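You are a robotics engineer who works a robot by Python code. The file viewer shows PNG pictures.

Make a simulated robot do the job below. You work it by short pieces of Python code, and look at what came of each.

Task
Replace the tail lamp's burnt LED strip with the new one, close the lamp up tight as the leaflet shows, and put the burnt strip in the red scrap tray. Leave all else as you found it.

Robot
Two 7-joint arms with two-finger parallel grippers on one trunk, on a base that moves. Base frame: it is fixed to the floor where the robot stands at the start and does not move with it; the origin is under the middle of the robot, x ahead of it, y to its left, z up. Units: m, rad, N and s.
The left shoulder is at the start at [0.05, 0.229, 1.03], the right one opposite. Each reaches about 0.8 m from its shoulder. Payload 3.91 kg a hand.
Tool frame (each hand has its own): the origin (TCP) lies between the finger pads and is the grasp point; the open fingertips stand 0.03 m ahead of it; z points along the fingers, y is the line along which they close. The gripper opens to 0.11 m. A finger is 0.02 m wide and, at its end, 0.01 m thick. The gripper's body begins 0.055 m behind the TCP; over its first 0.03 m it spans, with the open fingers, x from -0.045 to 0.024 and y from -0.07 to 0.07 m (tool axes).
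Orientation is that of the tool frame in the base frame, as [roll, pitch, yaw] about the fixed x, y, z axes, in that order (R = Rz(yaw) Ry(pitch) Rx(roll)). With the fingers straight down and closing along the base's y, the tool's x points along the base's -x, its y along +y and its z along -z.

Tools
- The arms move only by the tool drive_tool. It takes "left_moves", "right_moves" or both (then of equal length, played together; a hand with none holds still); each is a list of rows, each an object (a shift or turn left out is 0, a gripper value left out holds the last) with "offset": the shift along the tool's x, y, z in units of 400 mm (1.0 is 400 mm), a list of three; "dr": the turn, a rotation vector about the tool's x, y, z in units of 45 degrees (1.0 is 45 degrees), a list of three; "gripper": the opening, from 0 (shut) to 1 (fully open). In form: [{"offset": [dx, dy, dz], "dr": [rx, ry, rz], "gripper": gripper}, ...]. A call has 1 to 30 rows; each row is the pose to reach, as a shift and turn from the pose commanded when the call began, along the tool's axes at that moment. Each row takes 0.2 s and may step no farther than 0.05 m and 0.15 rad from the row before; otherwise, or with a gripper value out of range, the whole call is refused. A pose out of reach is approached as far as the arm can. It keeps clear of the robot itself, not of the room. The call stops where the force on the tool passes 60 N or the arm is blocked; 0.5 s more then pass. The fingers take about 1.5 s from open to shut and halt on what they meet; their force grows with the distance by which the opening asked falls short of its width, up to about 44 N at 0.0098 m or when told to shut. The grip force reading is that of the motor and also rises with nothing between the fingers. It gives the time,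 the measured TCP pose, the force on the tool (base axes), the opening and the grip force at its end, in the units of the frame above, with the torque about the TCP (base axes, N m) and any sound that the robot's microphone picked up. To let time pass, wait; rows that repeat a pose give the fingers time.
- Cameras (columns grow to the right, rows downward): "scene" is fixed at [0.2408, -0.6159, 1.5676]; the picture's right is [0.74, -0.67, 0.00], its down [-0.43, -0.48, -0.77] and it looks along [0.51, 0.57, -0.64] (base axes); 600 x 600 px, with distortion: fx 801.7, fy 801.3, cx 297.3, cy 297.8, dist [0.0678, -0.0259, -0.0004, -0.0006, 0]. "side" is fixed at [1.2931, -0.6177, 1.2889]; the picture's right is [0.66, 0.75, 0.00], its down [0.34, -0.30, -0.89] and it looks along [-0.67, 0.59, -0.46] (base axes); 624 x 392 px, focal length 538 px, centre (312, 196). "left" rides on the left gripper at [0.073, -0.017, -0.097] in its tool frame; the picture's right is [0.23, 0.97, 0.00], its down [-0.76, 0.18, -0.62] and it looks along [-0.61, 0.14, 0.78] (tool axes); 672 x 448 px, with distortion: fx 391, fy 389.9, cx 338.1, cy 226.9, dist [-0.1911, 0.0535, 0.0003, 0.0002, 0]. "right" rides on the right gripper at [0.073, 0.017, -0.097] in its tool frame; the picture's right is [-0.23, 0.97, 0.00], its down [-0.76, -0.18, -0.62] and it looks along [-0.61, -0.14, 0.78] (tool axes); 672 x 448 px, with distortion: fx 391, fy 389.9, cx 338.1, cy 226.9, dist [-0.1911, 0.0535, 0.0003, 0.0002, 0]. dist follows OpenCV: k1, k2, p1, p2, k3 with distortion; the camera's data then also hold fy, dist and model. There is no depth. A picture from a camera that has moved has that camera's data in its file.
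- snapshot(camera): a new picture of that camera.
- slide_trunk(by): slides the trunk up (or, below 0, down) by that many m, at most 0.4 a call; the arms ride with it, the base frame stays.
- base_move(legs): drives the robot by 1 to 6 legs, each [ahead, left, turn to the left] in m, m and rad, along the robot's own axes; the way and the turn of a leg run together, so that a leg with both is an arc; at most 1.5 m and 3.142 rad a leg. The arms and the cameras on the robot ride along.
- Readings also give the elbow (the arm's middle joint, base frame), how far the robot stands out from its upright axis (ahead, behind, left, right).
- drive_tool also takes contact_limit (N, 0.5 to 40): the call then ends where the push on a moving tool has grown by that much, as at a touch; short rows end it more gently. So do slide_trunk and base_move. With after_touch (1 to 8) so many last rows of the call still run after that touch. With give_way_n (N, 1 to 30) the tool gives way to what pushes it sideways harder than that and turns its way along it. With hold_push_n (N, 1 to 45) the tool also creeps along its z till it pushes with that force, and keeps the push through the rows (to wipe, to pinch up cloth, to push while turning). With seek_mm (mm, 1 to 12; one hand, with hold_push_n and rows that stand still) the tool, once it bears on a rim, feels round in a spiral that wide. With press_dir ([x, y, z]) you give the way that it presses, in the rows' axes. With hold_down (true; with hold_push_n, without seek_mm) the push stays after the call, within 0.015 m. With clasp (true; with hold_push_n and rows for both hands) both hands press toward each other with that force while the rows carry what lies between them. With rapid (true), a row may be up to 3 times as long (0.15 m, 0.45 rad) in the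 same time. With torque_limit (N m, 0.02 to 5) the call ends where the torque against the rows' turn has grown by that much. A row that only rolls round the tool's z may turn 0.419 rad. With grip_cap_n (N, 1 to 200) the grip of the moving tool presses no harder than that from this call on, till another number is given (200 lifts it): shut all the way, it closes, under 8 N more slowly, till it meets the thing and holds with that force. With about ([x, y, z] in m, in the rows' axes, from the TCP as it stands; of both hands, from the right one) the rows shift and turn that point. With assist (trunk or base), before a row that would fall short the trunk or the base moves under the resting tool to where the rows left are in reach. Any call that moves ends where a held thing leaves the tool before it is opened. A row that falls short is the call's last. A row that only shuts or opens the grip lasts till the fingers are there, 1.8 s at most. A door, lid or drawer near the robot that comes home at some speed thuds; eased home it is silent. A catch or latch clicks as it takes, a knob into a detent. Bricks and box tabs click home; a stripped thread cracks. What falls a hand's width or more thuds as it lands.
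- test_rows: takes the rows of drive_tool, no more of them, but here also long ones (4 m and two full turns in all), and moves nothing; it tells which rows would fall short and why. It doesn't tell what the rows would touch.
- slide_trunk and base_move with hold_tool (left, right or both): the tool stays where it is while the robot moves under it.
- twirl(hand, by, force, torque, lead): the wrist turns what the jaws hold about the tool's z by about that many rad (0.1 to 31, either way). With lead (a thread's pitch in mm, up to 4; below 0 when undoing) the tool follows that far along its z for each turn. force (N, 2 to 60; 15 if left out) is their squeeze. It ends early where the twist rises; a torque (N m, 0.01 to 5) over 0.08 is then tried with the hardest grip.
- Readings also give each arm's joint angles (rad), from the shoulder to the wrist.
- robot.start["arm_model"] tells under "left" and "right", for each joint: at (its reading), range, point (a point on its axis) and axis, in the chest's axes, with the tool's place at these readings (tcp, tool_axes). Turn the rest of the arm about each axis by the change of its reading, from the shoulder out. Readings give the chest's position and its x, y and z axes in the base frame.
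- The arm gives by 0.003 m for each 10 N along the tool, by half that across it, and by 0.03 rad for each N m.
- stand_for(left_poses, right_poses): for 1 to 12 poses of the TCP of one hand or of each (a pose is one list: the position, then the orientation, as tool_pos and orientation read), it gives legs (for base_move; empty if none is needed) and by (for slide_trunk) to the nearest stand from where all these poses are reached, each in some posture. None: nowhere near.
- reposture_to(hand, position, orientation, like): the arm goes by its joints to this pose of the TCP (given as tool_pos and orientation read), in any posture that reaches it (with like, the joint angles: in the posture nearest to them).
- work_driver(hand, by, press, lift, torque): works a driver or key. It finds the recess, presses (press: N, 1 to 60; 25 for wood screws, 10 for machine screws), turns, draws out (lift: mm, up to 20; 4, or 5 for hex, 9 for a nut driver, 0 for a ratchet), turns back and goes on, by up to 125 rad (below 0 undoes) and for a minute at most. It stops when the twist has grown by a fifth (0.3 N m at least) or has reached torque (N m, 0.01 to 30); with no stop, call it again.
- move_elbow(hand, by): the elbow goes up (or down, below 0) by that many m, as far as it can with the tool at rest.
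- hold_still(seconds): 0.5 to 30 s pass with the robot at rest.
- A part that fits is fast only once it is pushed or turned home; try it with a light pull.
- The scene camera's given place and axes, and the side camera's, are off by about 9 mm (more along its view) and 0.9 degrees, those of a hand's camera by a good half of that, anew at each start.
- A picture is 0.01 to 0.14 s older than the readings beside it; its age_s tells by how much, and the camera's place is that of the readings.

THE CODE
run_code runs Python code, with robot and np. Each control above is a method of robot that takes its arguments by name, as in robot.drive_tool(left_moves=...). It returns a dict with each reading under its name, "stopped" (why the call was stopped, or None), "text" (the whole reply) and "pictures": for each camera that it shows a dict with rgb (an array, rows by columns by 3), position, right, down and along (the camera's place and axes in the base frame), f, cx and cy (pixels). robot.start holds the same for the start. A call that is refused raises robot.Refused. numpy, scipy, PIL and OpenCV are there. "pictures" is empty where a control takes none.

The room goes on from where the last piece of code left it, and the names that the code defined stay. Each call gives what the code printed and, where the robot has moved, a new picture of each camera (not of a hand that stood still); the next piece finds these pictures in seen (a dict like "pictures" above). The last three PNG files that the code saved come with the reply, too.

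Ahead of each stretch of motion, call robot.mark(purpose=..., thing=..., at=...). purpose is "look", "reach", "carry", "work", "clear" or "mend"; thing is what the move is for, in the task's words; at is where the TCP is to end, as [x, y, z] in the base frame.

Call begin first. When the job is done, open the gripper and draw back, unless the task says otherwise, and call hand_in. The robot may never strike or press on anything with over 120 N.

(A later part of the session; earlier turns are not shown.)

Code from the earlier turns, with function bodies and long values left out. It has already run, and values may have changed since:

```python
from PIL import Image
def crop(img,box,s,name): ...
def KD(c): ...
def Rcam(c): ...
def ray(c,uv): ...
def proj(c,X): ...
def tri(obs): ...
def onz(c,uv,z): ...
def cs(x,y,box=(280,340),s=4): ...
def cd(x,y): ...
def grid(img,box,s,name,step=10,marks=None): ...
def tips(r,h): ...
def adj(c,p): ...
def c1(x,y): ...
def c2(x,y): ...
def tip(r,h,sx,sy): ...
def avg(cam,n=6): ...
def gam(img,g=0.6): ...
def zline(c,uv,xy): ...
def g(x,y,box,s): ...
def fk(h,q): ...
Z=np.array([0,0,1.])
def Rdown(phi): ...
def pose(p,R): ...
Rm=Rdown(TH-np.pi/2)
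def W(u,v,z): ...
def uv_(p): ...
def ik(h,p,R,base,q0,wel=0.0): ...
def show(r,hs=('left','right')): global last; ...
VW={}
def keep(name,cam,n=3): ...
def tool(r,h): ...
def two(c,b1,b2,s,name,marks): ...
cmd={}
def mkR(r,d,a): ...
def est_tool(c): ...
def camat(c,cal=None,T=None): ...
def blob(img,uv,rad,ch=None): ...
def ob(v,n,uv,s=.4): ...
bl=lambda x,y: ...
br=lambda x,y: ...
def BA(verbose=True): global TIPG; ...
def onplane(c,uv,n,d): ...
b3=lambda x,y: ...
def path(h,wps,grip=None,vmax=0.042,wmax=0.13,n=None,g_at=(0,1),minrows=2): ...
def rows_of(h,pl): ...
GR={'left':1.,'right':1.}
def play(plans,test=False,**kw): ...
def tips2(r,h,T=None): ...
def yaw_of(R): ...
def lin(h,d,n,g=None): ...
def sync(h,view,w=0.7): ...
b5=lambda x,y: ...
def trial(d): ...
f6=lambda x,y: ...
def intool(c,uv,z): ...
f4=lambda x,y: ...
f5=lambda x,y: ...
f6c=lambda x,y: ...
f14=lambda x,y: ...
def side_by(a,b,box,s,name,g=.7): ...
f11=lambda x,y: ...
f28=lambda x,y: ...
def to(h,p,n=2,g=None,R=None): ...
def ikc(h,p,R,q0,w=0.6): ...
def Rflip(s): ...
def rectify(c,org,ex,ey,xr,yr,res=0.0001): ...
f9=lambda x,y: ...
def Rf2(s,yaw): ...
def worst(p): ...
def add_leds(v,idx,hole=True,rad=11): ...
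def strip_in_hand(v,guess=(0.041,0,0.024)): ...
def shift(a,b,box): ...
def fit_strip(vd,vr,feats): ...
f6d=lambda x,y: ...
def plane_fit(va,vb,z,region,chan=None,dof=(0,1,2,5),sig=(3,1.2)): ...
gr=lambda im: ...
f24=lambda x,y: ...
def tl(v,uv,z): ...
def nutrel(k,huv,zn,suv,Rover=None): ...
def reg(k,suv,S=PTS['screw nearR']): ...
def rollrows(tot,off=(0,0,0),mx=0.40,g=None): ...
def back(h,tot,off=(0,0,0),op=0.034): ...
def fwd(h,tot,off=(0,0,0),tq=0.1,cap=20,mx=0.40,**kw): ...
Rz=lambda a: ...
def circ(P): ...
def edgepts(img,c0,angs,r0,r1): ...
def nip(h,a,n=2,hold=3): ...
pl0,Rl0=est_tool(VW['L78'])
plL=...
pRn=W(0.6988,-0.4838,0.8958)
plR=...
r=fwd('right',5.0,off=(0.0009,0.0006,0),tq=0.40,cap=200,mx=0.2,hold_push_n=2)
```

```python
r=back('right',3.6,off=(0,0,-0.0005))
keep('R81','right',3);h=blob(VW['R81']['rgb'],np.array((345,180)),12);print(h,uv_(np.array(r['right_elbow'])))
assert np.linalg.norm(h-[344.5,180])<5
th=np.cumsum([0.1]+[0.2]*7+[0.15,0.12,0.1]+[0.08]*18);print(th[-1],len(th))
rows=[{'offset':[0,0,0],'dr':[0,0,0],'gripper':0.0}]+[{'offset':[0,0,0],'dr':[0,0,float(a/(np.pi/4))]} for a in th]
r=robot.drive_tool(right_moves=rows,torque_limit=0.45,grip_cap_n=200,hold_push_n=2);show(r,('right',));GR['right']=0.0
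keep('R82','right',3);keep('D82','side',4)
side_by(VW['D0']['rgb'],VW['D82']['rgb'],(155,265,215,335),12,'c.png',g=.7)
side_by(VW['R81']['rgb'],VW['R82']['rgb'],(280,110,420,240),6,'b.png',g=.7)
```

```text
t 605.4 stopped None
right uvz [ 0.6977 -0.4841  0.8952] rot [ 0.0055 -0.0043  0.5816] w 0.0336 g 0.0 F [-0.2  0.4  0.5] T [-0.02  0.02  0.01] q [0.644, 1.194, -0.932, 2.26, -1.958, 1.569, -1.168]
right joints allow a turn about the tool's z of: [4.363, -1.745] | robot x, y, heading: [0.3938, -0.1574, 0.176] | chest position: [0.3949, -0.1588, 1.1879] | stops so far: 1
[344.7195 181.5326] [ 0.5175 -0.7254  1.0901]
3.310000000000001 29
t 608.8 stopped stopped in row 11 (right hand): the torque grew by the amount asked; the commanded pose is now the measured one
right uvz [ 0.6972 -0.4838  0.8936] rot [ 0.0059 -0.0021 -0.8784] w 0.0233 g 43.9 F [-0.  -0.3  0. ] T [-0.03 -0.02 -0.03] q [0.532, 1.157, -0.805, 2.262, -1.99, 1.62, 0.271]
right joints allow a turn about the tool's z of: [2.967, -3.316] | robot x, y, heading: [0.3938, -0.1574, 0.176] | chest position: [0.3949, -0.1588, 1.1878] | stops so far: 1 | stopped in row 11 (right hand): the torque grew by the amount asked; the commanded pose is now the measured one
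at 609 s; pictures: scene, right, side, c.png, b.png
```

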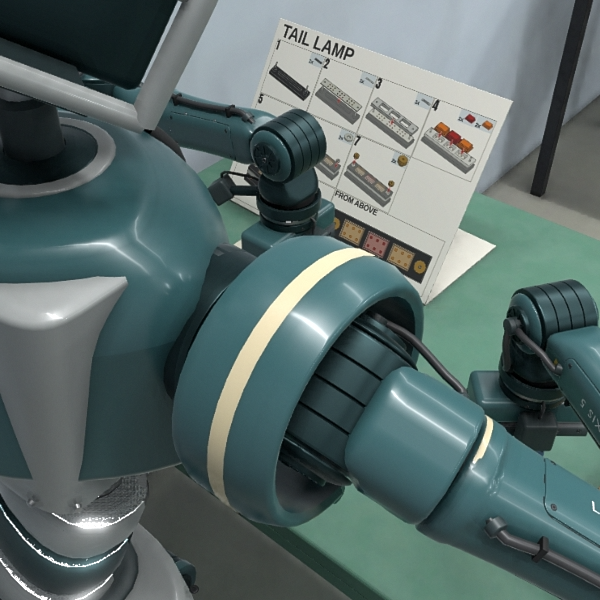

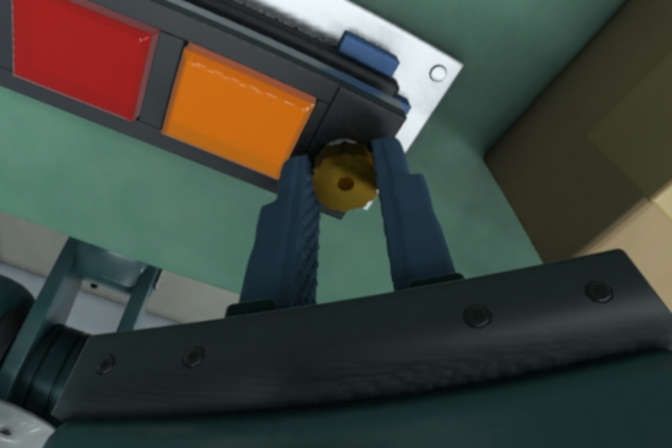

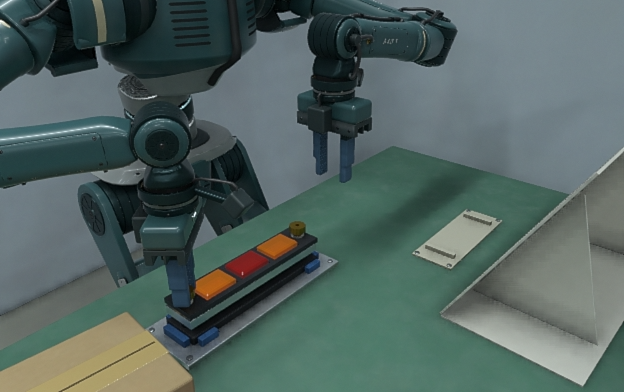

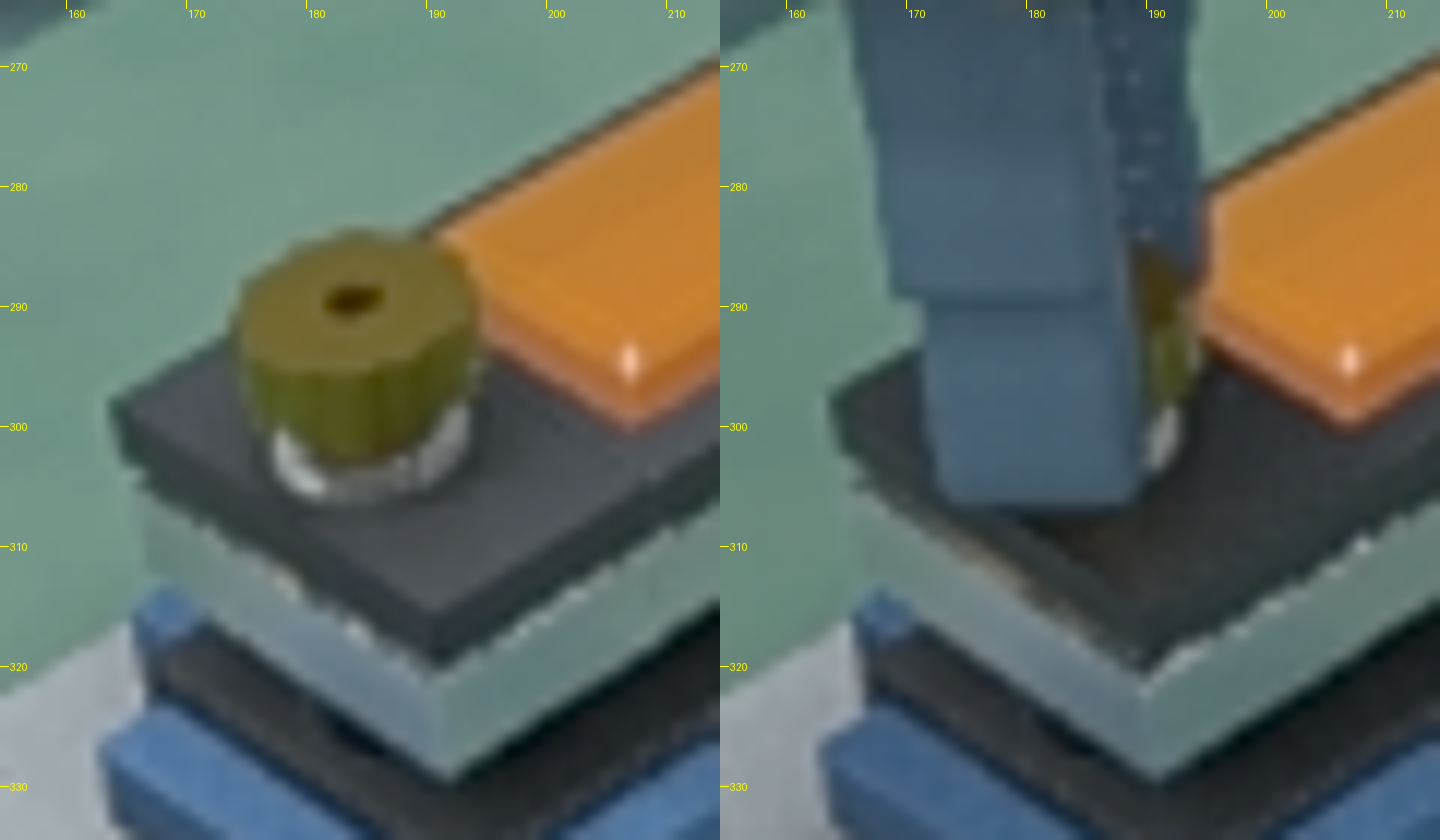

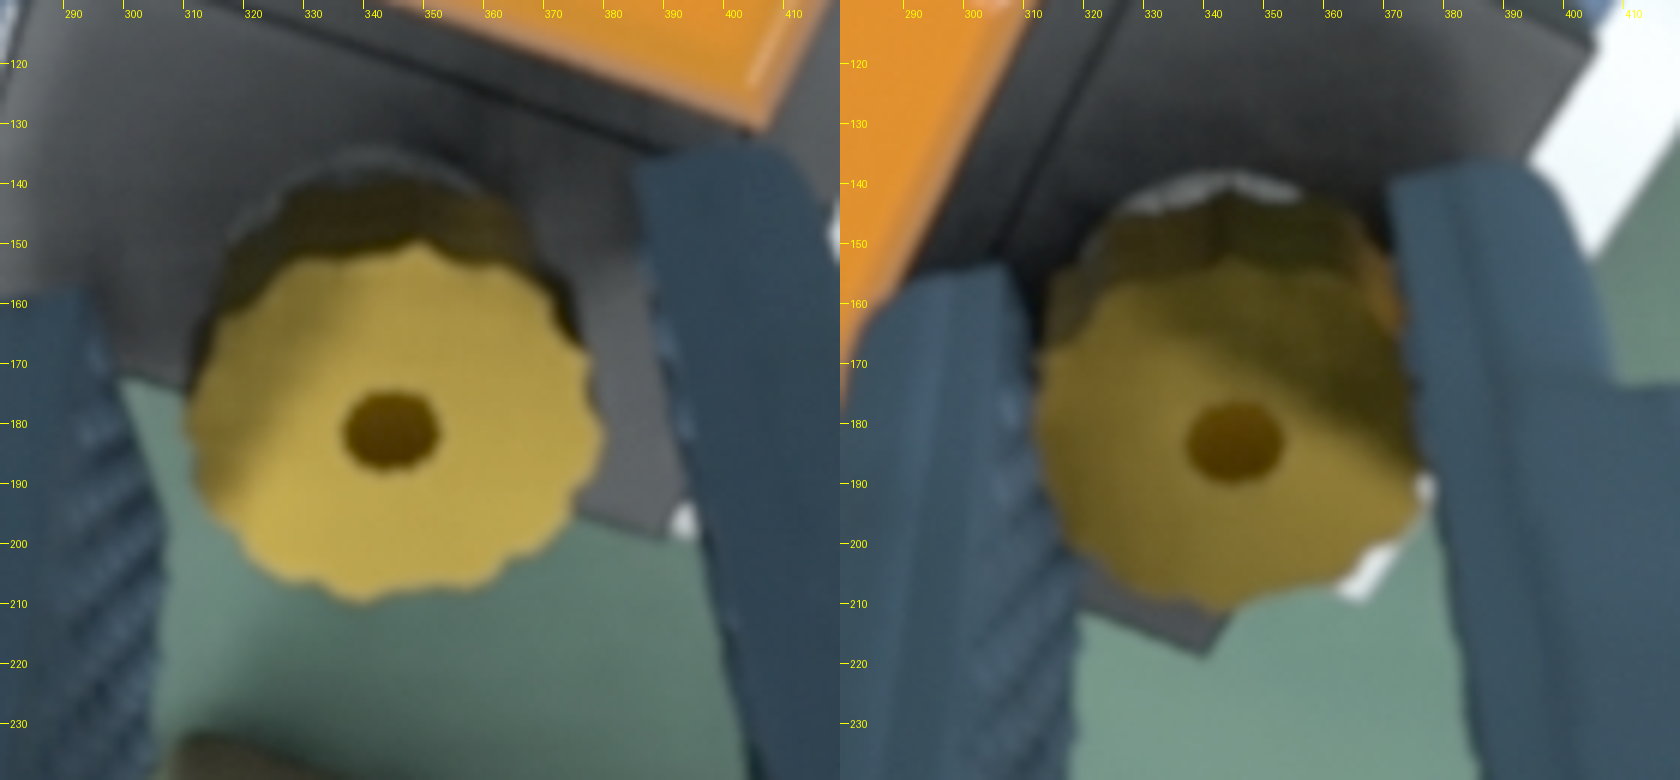

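```python
def nip(h,a,n=3,hold=2):
    rows=[{'offset':[0,0,0],'dr':[0,0,float(a*(i+1)/n/(np.pi/4))]} for i in range(n)]
    rows+=[rows[-1]]*hold
    r=robot.drive_tool(**{h+'_moves':rows});show(r,(h,));return r
r=nip('right',0.15)
keep('R83','right',3)
side_by(VW['R82']['rgb'],VW['R83']['rgb'],(280,110,420,240),6,'b.png',g=.7)
```

```text
t 609.8 stopped None
right uvz [ 0.6974 -0.4838  0.8936] rot [ 0.0061 -0.0041 -1.0024] w 0.0241 g 44.1 F [ 1.1  0.2 -0.3] T [ 0.01 -0.02  0.54] q [0.522, 1.152, -0.792, 2.262, -1.995, 1.625, 0.394]
right joints allow a turn about the tool's z of: [2.793, -3.491] | robot x, y, heading: [0.3938, -0.1574, 0.176] | chest position: [0.395, -0.1588, 1.1879] | stops so far: 1
at 610 s; pictures: scene, right, side, b.png
```

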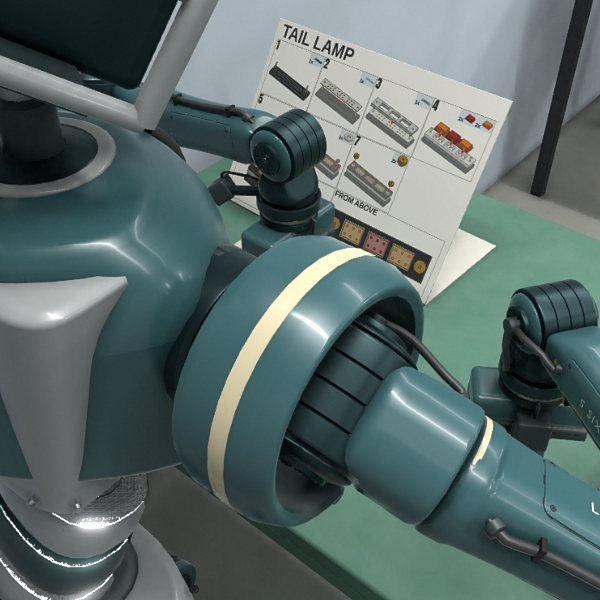

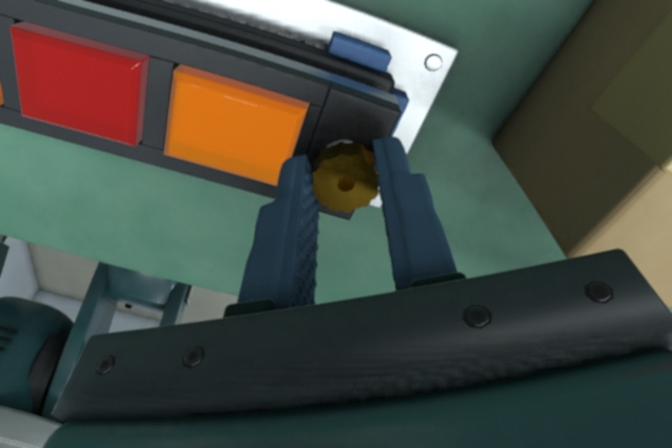

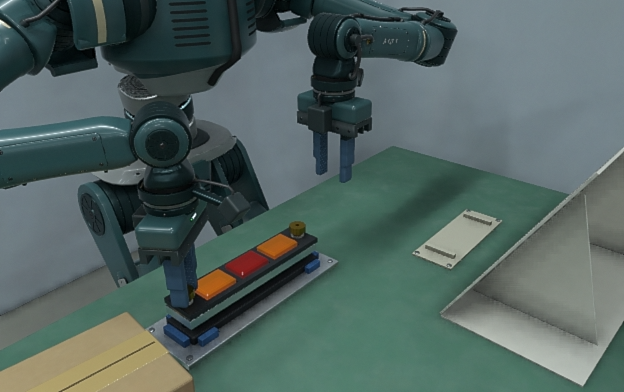

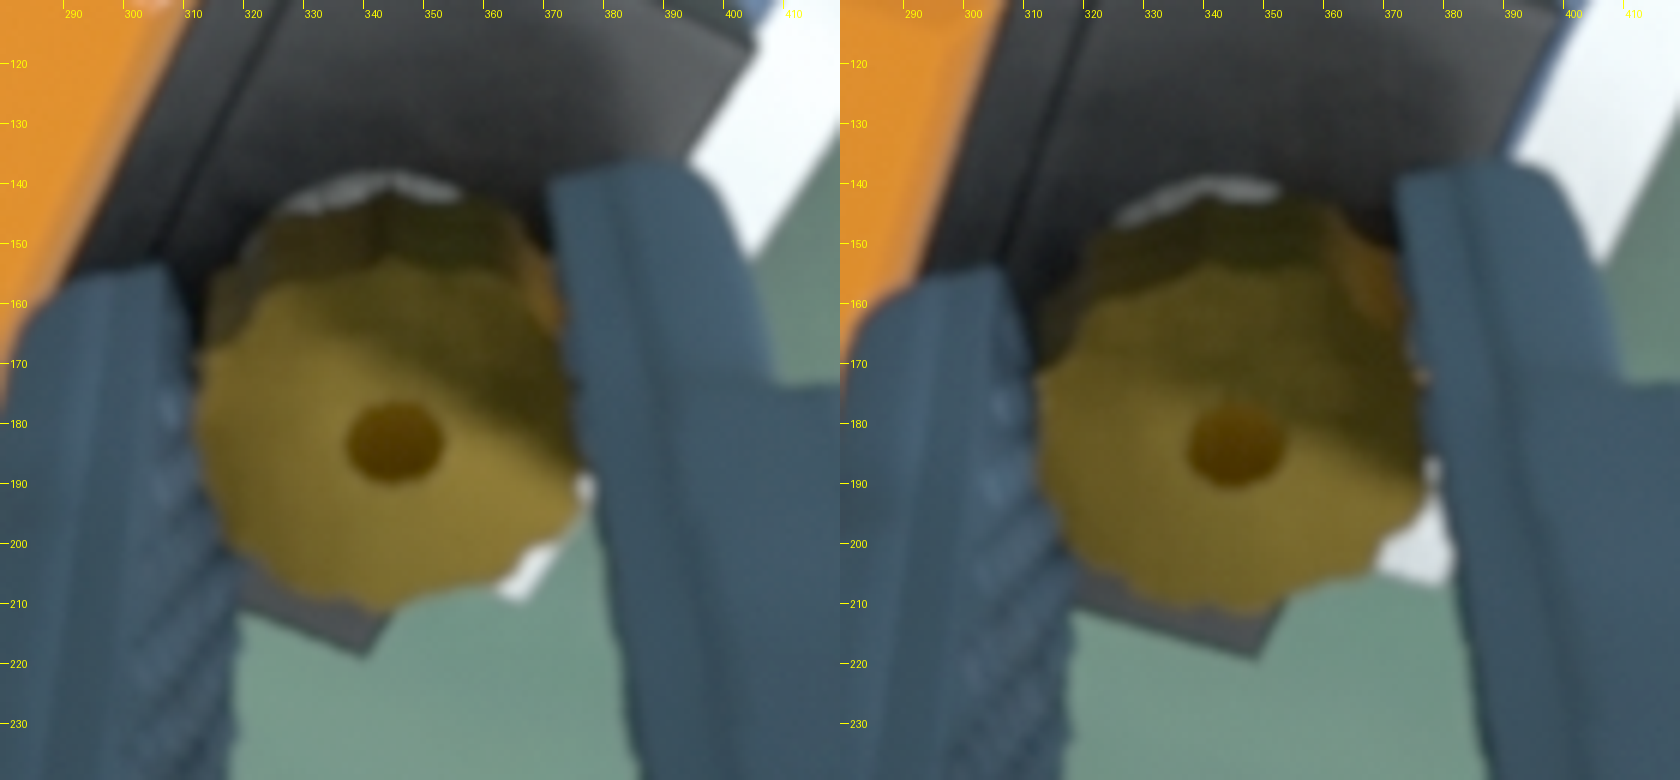

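```python
keep('L83','left',3)
c=camat(VW['L83']);h=blob(VW['L83']['rgb'],np.array((302,251.5)),8);X=onz(c,h,0.8737);print(h,uv_(X),uv_(est_tool(VW['L83'])[0]))
pr0,_=est_tool(VW['R83']);cmd['right']=(pr0,Rz(-1.028)@Rm);GR['right']=0.0
plR=[(pr0,cmd['right'][1],0.04/0.11)]*4+path('right',[(pr0+0.03*Z,Rz(-0.9)@Rm),(W(0.695,-0.52,0.955),Rz(-0.5)@Rm),(W(0.69,-0.58,0.99),Rz(0.0)@Rm)],vmax=0.03)
off=cmd['left'][0]-est_tool(VW['L83'])[0];print(uv_(off))
pLn=W(0.6992,-0.2677,0.8952);RL2=Rz(0.5)@Rm
plL=[(cmd['left'][0],cmd['left'][1],None)]*5+path('left',[(W(0.6994,-0.235,0.948),Rz(0.3)@Rm),(W(0.6992,-0.2677,0.923),RL2),(pLn,RL2)],vmax=0.02,grip=0.036)
print(len(plL),len(plR))
r=play({'left':plL,'right':plR},test=True)
robot.mark(purpose='reach',thing='left nut',at=list(map(float,pLn)))
r=play({'left':plL,'right':plR})
keep('L84','left',3);keep('D84','side',4)
print(blob(VW['L84']['rgb'],np.array((336,186)),12),uv_(np.array(r['left_elbow'])),uv_(np.array(r['right_elbow'])))
side_by(VW['D0']['rgb'],VW['D84']['rgb'],(155,265,215,335),12,'c.png',g=.7)
```

```text
[301.5513 252.0448] [ 0.6976 -0.2689  0.8737] [ 0.6983 -0.1806  0.9546]
[0.0017 0.0006 0.0004]
14 14
every row is in reach
t 613.5 stopped None
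left uvz [ 0.6983 -0.2679  0.894 ] rot [ 0.0029 -0.0072  0.5046] w 0.0361 g 0.1 F [-0.3 -0.5  0.6] T [-0.02  0.05  0.  ] q [1.182, 0.105, -1.536, 1.784, 1.185, -1.648, 0.569]
right uvz [ 0.6902 -0.5787  0.9888] rot [ 0.009  -0.0046  0.0056] w 0.0397 g 0.0 F [-0.5 -0.2  0.5] T [-0.01  0.01 -0.01] q [0.602, 1.6, -0.644, 2.248, -1.574, 1.515, -0.892]
left joints allow a turn about the tool's z of: [3.665, -2.618] | right joints allow a turn about the tool's z of: [3.84, -2.094] | robot x, y, heading: [0.3938, -0.1574, 0.176] | chest position: [0.3951, -0.1605, 1.1877] | stops so far: 1
left cmd [ 0.6992 -0.2677  0.8952]
right cmd [ 0.69 -0.58  0.99]
[335.2104 189.3058] [0.7016 0.0317 1.0731] [ 0.4421 -0.7537  1.1899]
at 614 s; pictures: scene, right, left, side, c.png
```

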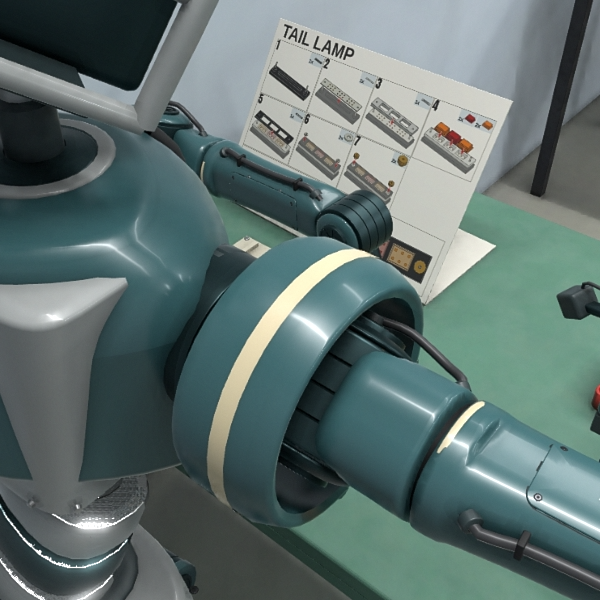

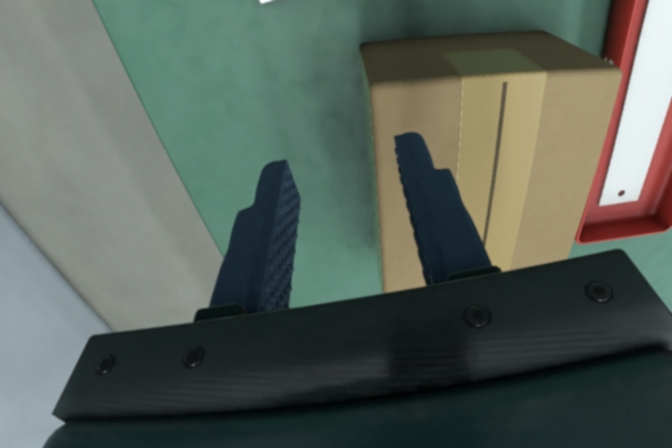

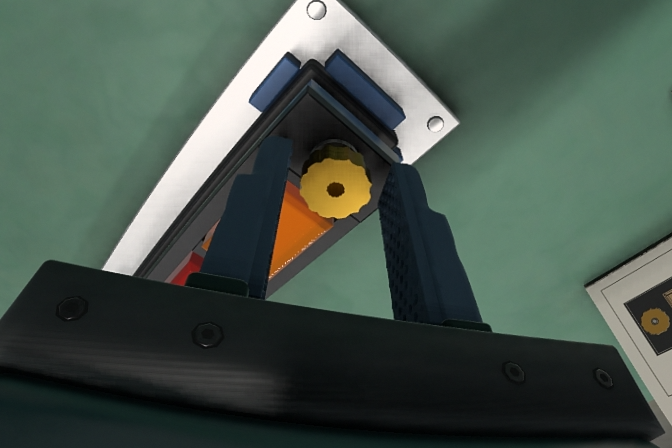

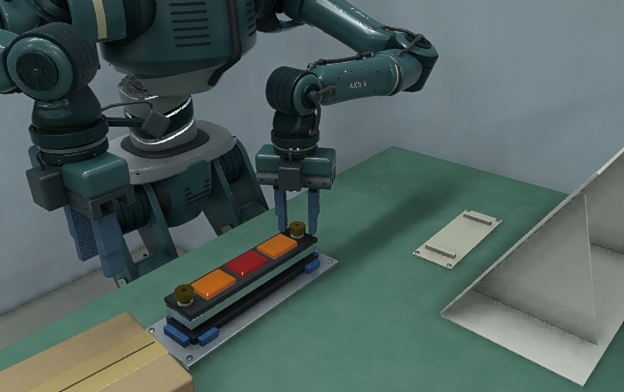

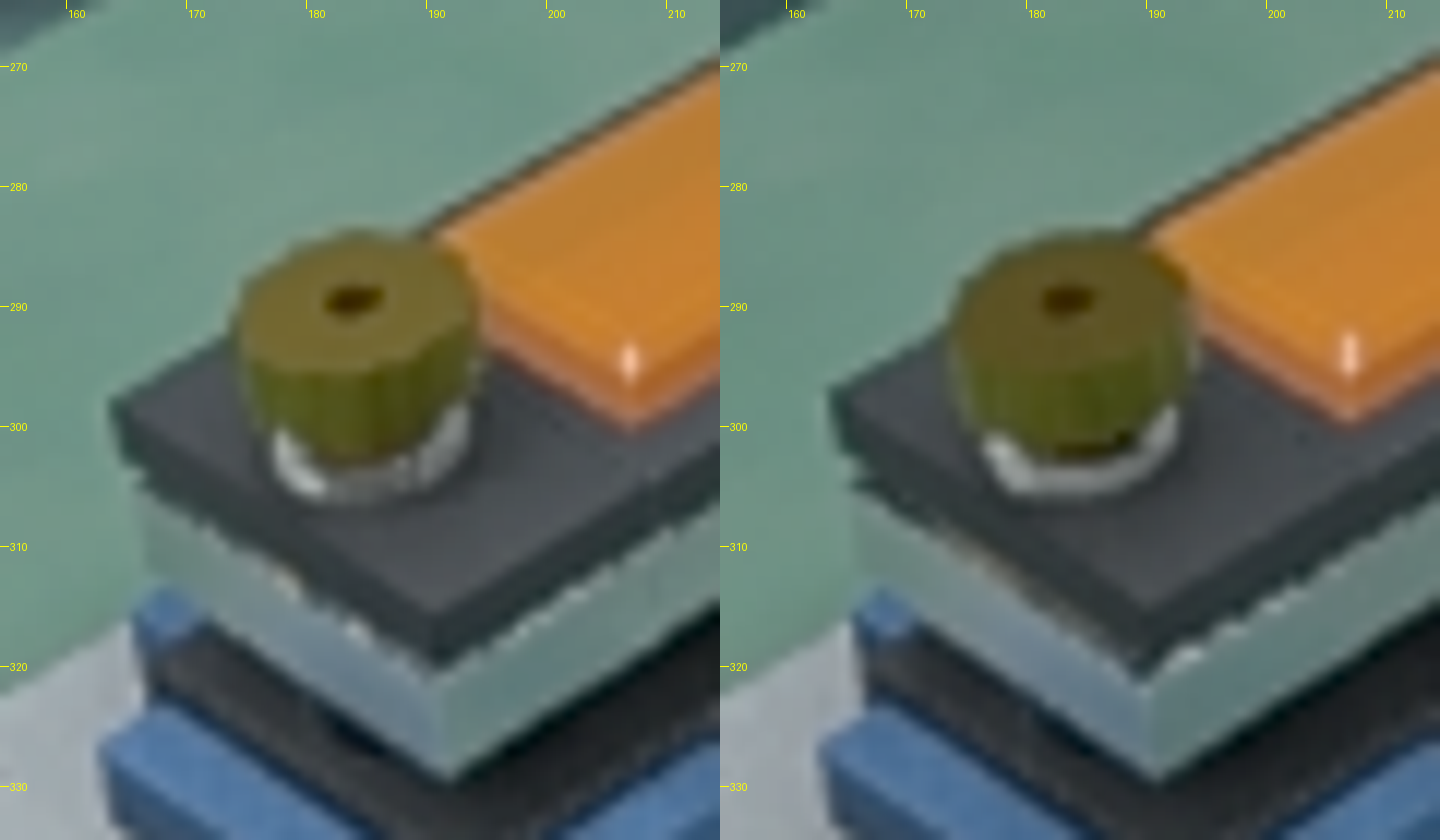

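```python
robot.mark(purpose='work',thing='left nut: tighten it',at=list(map(float,W(0.6985,-0.2679,0.895))))
o=[-0.0003/0.4,0,-0.0008/0.4]
th=np.cumsum([0.04]+[0.075]*27)
rows=[{'offset':o,'dr':[0,0,0]},{'offset':o,'dr':[0,0,0],'gripper':0.0}]+[{'offset':o,'dr':[0,0,float(a/(np.pi/4))]} for a in th]
r=robot.drive_tool(left_moves=rows,torque_limit=0.45,grip_cap_n=200,hold_push_n=2);show(r,('left',));GR['left']=0.0
keep('L85','left',3);keep('D85','side',4)
side_by(VW['L84']['rgb'],VW['L85']['rgb'],(270,110,410,240),6,'b.png',g=.7)
```

```text
t 618.1 stopped stopped in row 13 (left hand): the torque grew by the amount asked; the commanded pose is now the measured one
left uvz [ 0.6985 -0.2684  0.8943] rot [-0.0023 -0.0045 -0.1214] w 0.0231 g 43.7 F [-0.8  0.2  0.6] T [ 0.    0.03 -0.09] q [1.236, 0.106, -1.585, 1.784, 1.23, -1.592, -0.038]
left joints allow a turn about the tool's z of: [2.967, -3.316] | robot x, y, heading: [0.3938, -0.1574, 0.176] | chest position: [0.395, -0.1606, 1.1876] | stops so far: 1 | stopped in row 13 (left hand): the torque grew by the amount asked; the commanded pose is now the measured one
at 618 s; pictures: scene, left, side, b.png
```

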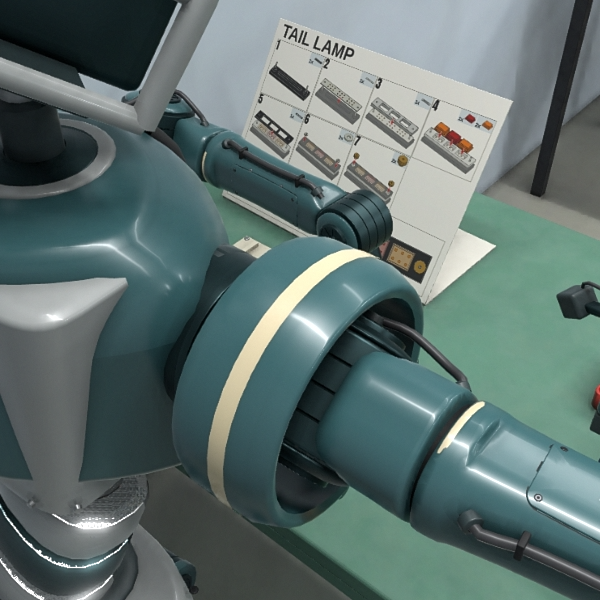

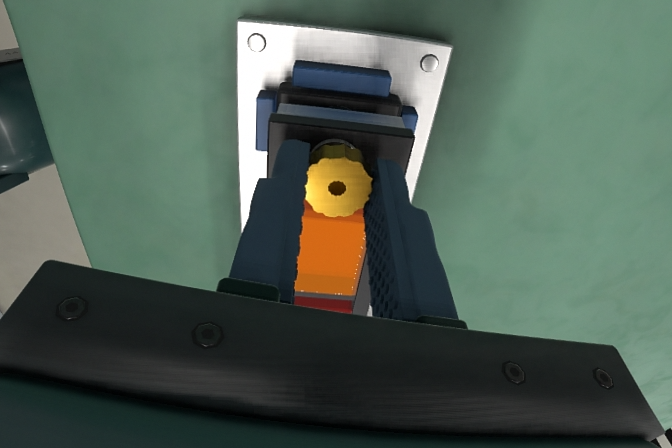

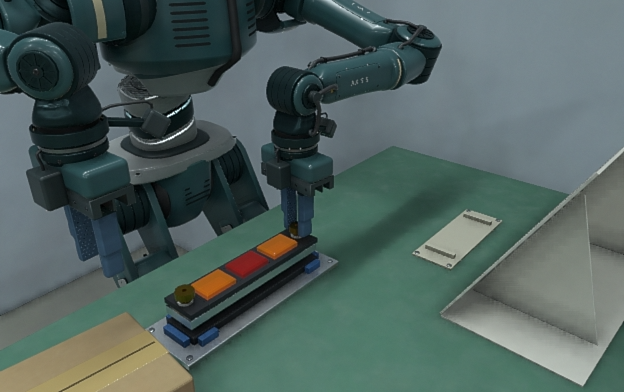

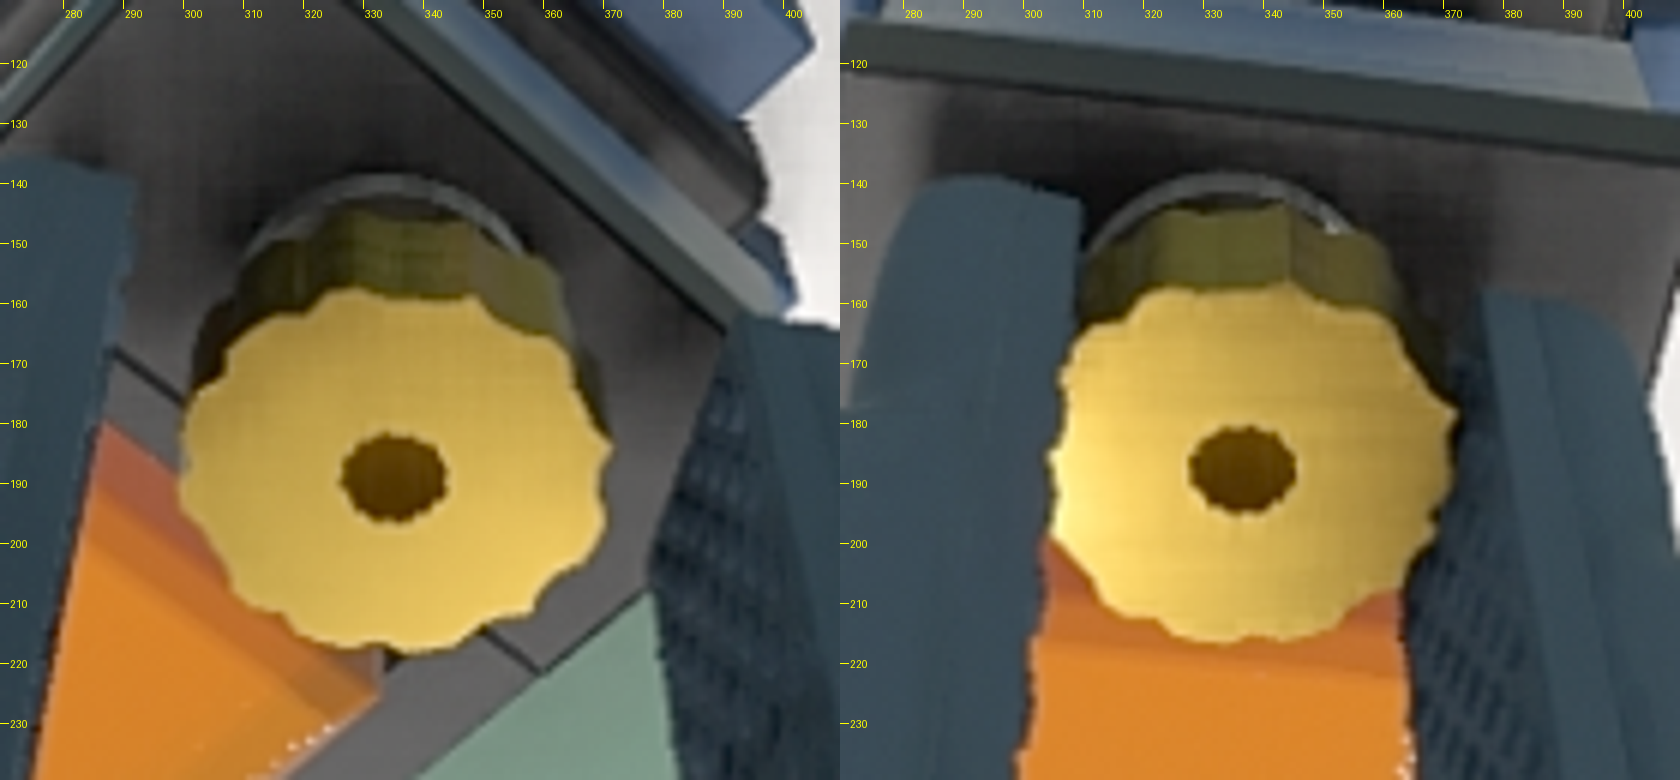

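```python
r=nip('left',0.15)
keep('L86','left',3)
side_by(VW['L85']['rgb'],VW['L86']['rgb'],(270,110,410,240),6,'b.png',g=.7)
```

```text
t 619.1 stopped None
left uvz [ 0.6999 -0.2665  0.895 ] rot [-0.0014 -0.0035 -0.2444] w 0.0241 g 44.1 F [-0.  -0.9  0.3] T [ 0.01 -0.02  0.57] q [1.244, 0.108, -1.593, 1.782, 1.241, -1.581, -0.162]
left joints allow a turn about the tool's z of: [2.793, -3.316] | robot x, y, heading: [0.3938, -0.1574, 0.176] | chest position: [0.395, -0.1606, 1.1877] | stops so far: 1
at 619 s; pictures: scene, left, side, b.png
```

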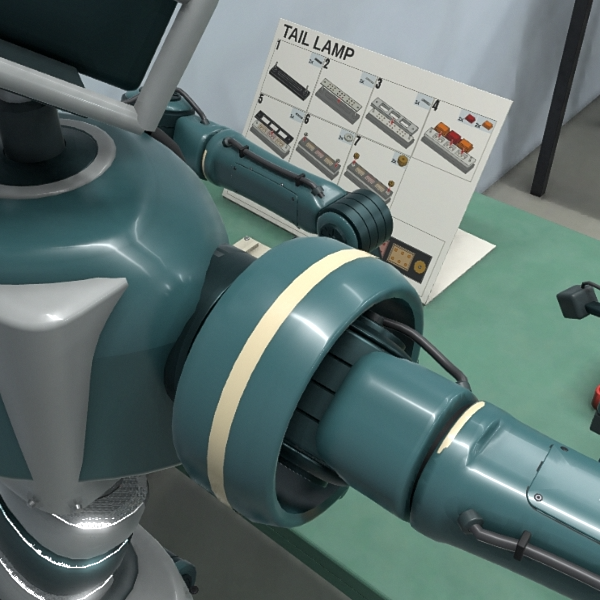

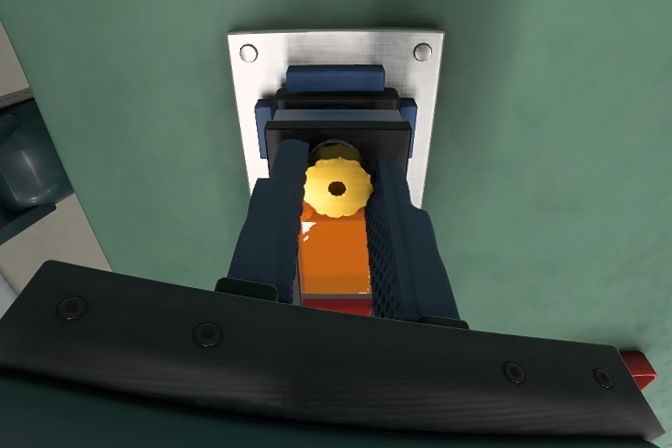

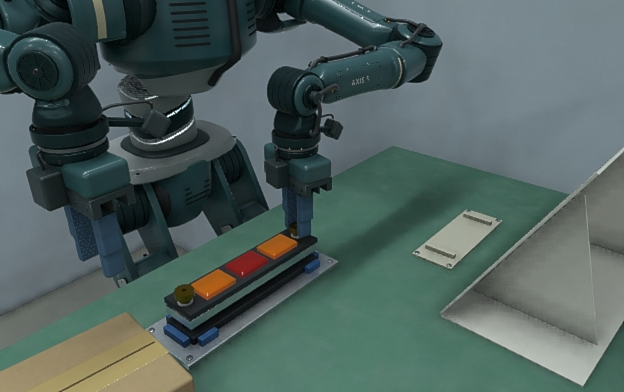

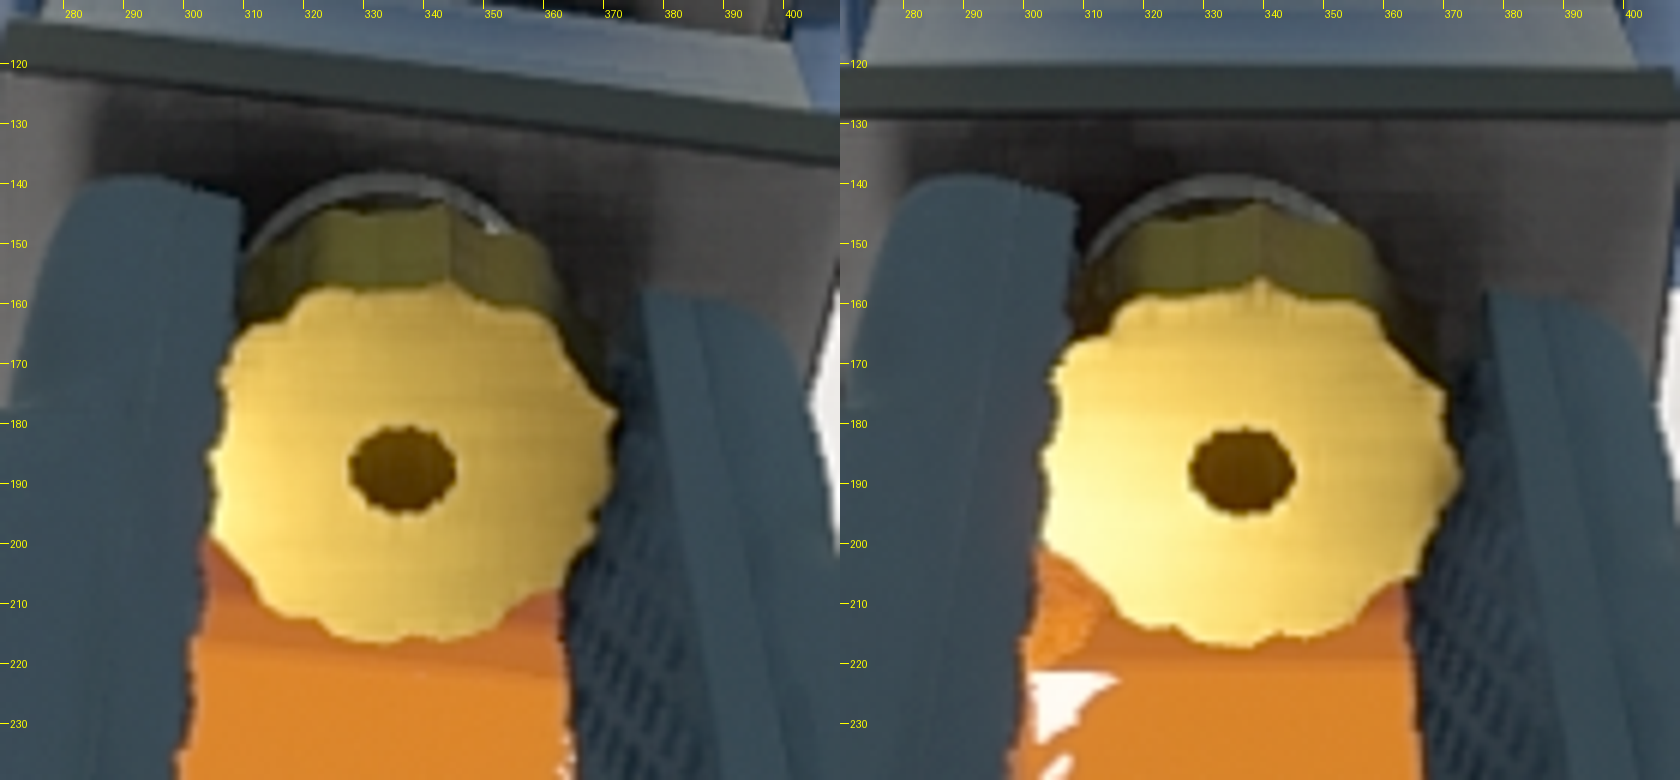

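```python
pl0,_=est_tool(VW['L86']);cmd['left']=(pl0,Rz(-0.27)@Rm);GR['left']=0.0
pE=W(0.685,-0.22,1.0)
plL=[(pl0,cmd['left'][1],0.045/0.11)]*4+path('left',[(pl0+0.035*Z,None),(pE,Rm)],vmax=0.03)
plL=plL[:6]+[(p,R,min(0.09,0.045+0.012*(i+1))/0.11) for i,(p,R,g) in enumerate(plL[6:])]
r=play({'left':plL},test=True)
robot.mark(purpose='clear',thing='left nut',at=list(map(float,pE)))
r=play({'left':plL})
keep('L87','left',3);keep('D87','side',4);keep('S87','scene',3);keep('R87','right',3)
side_by(VW['D0']['rgb'],VW['D87']['rgb'],(135,205,350,375),4,'a.png',g=.7)
Image.fromarray(np.vstack([VW['D0']['rgb'],VW['D87']['rgb']])).resize((936,1176)).save('b.png')
```

```text
every row is in reach
t 622.1 stopped None
left uvz [ 0.6844 -0.2185  0.9999] rot [-0.004  -0.0066  0.0067] w 0.0898 g 0.0 F [-1.1 -0.5  0.9] T [-0.02  0.01  0.  ] q [1.429, 0.25, -1.442, 2.025, 1.48, -1.712, 0.173]
left joints allow a turn about the tool's z of: [3.142, -2.793] | robot x, y, heading: [0.3938, -0.1575, 0.176] | chest position: [0.3958, -0.16, 1.1876] | stops so far: 1
left cmd [ 0.685 -0.22   1.   ]
at 622 s; pictures: scene, left, side, a.png, b.png
```

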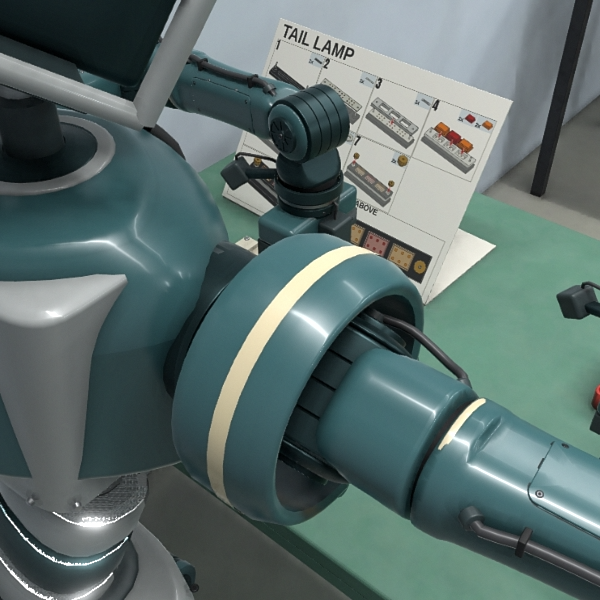

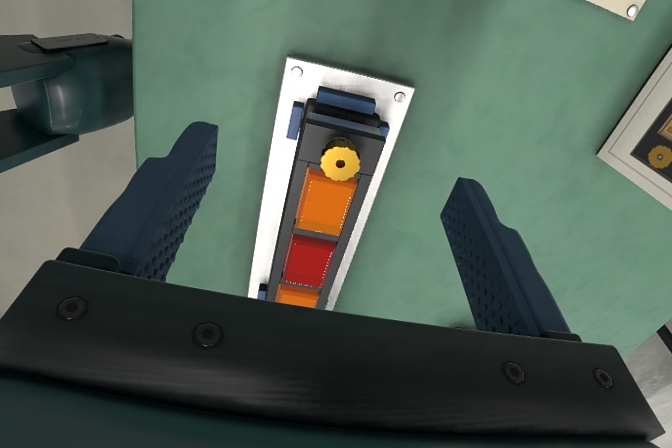

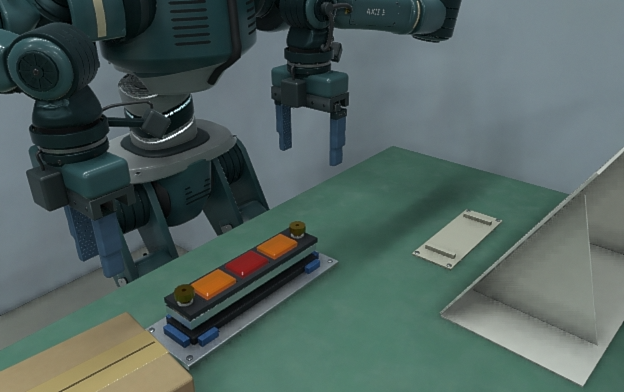

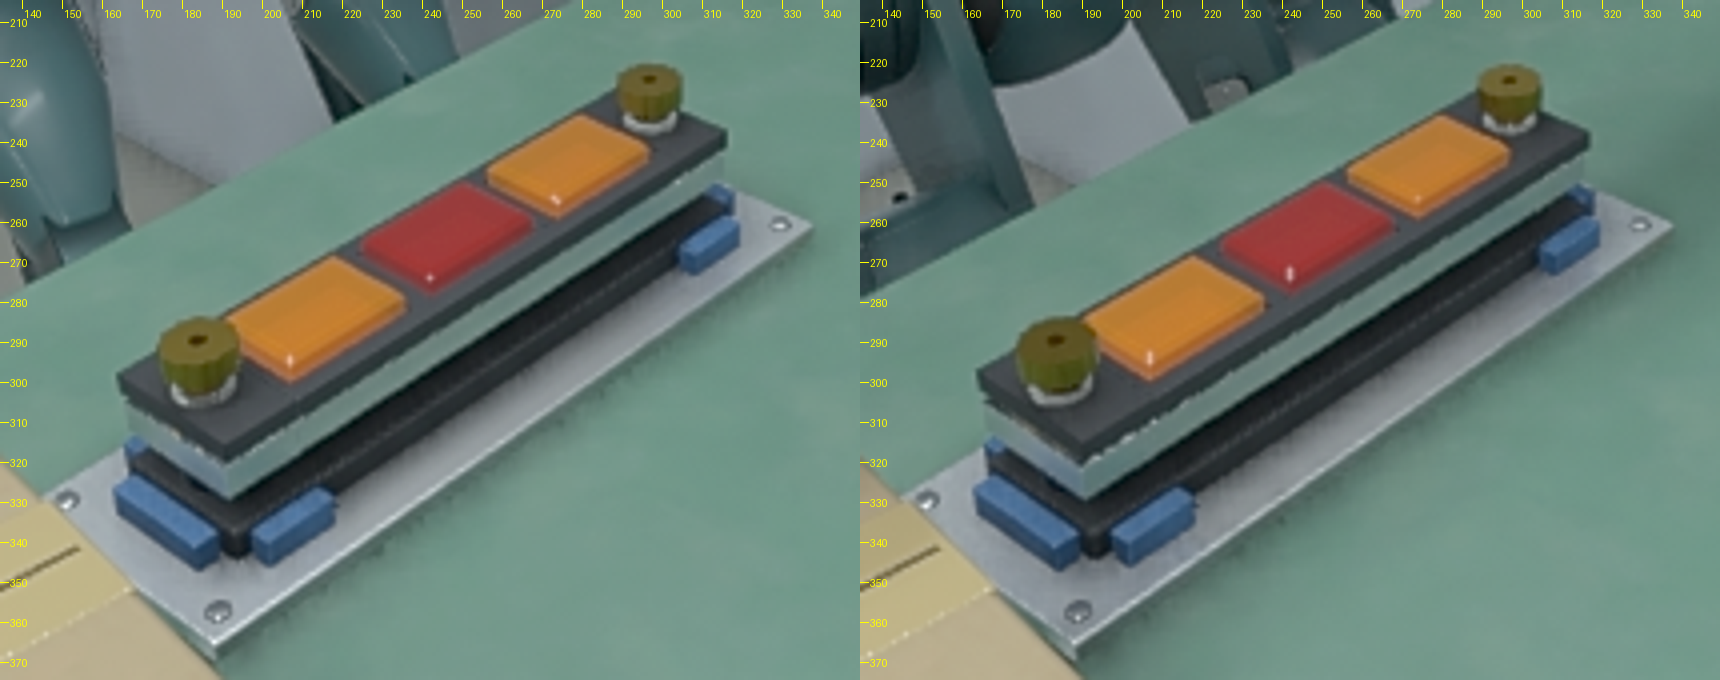

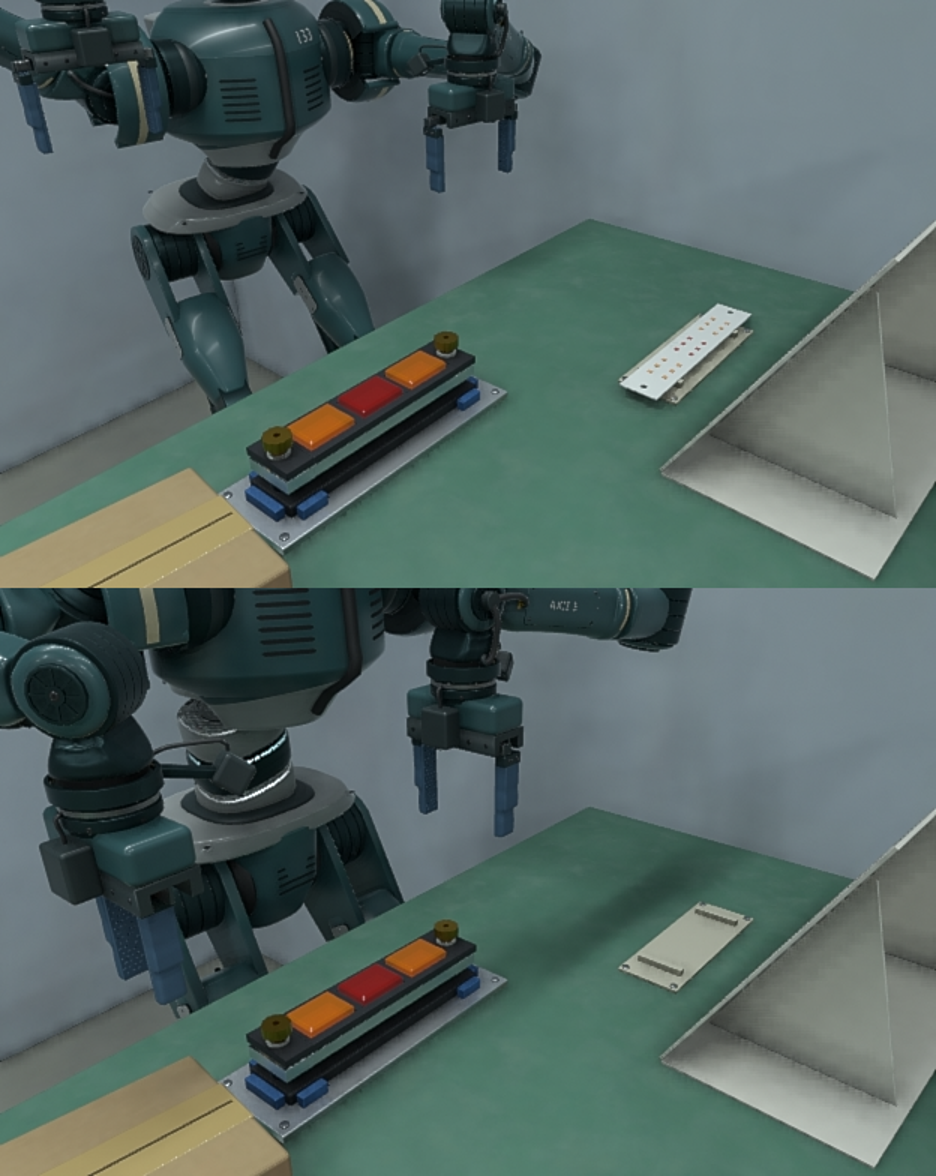

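Request:
hand_in()

```text
Handed in.
```

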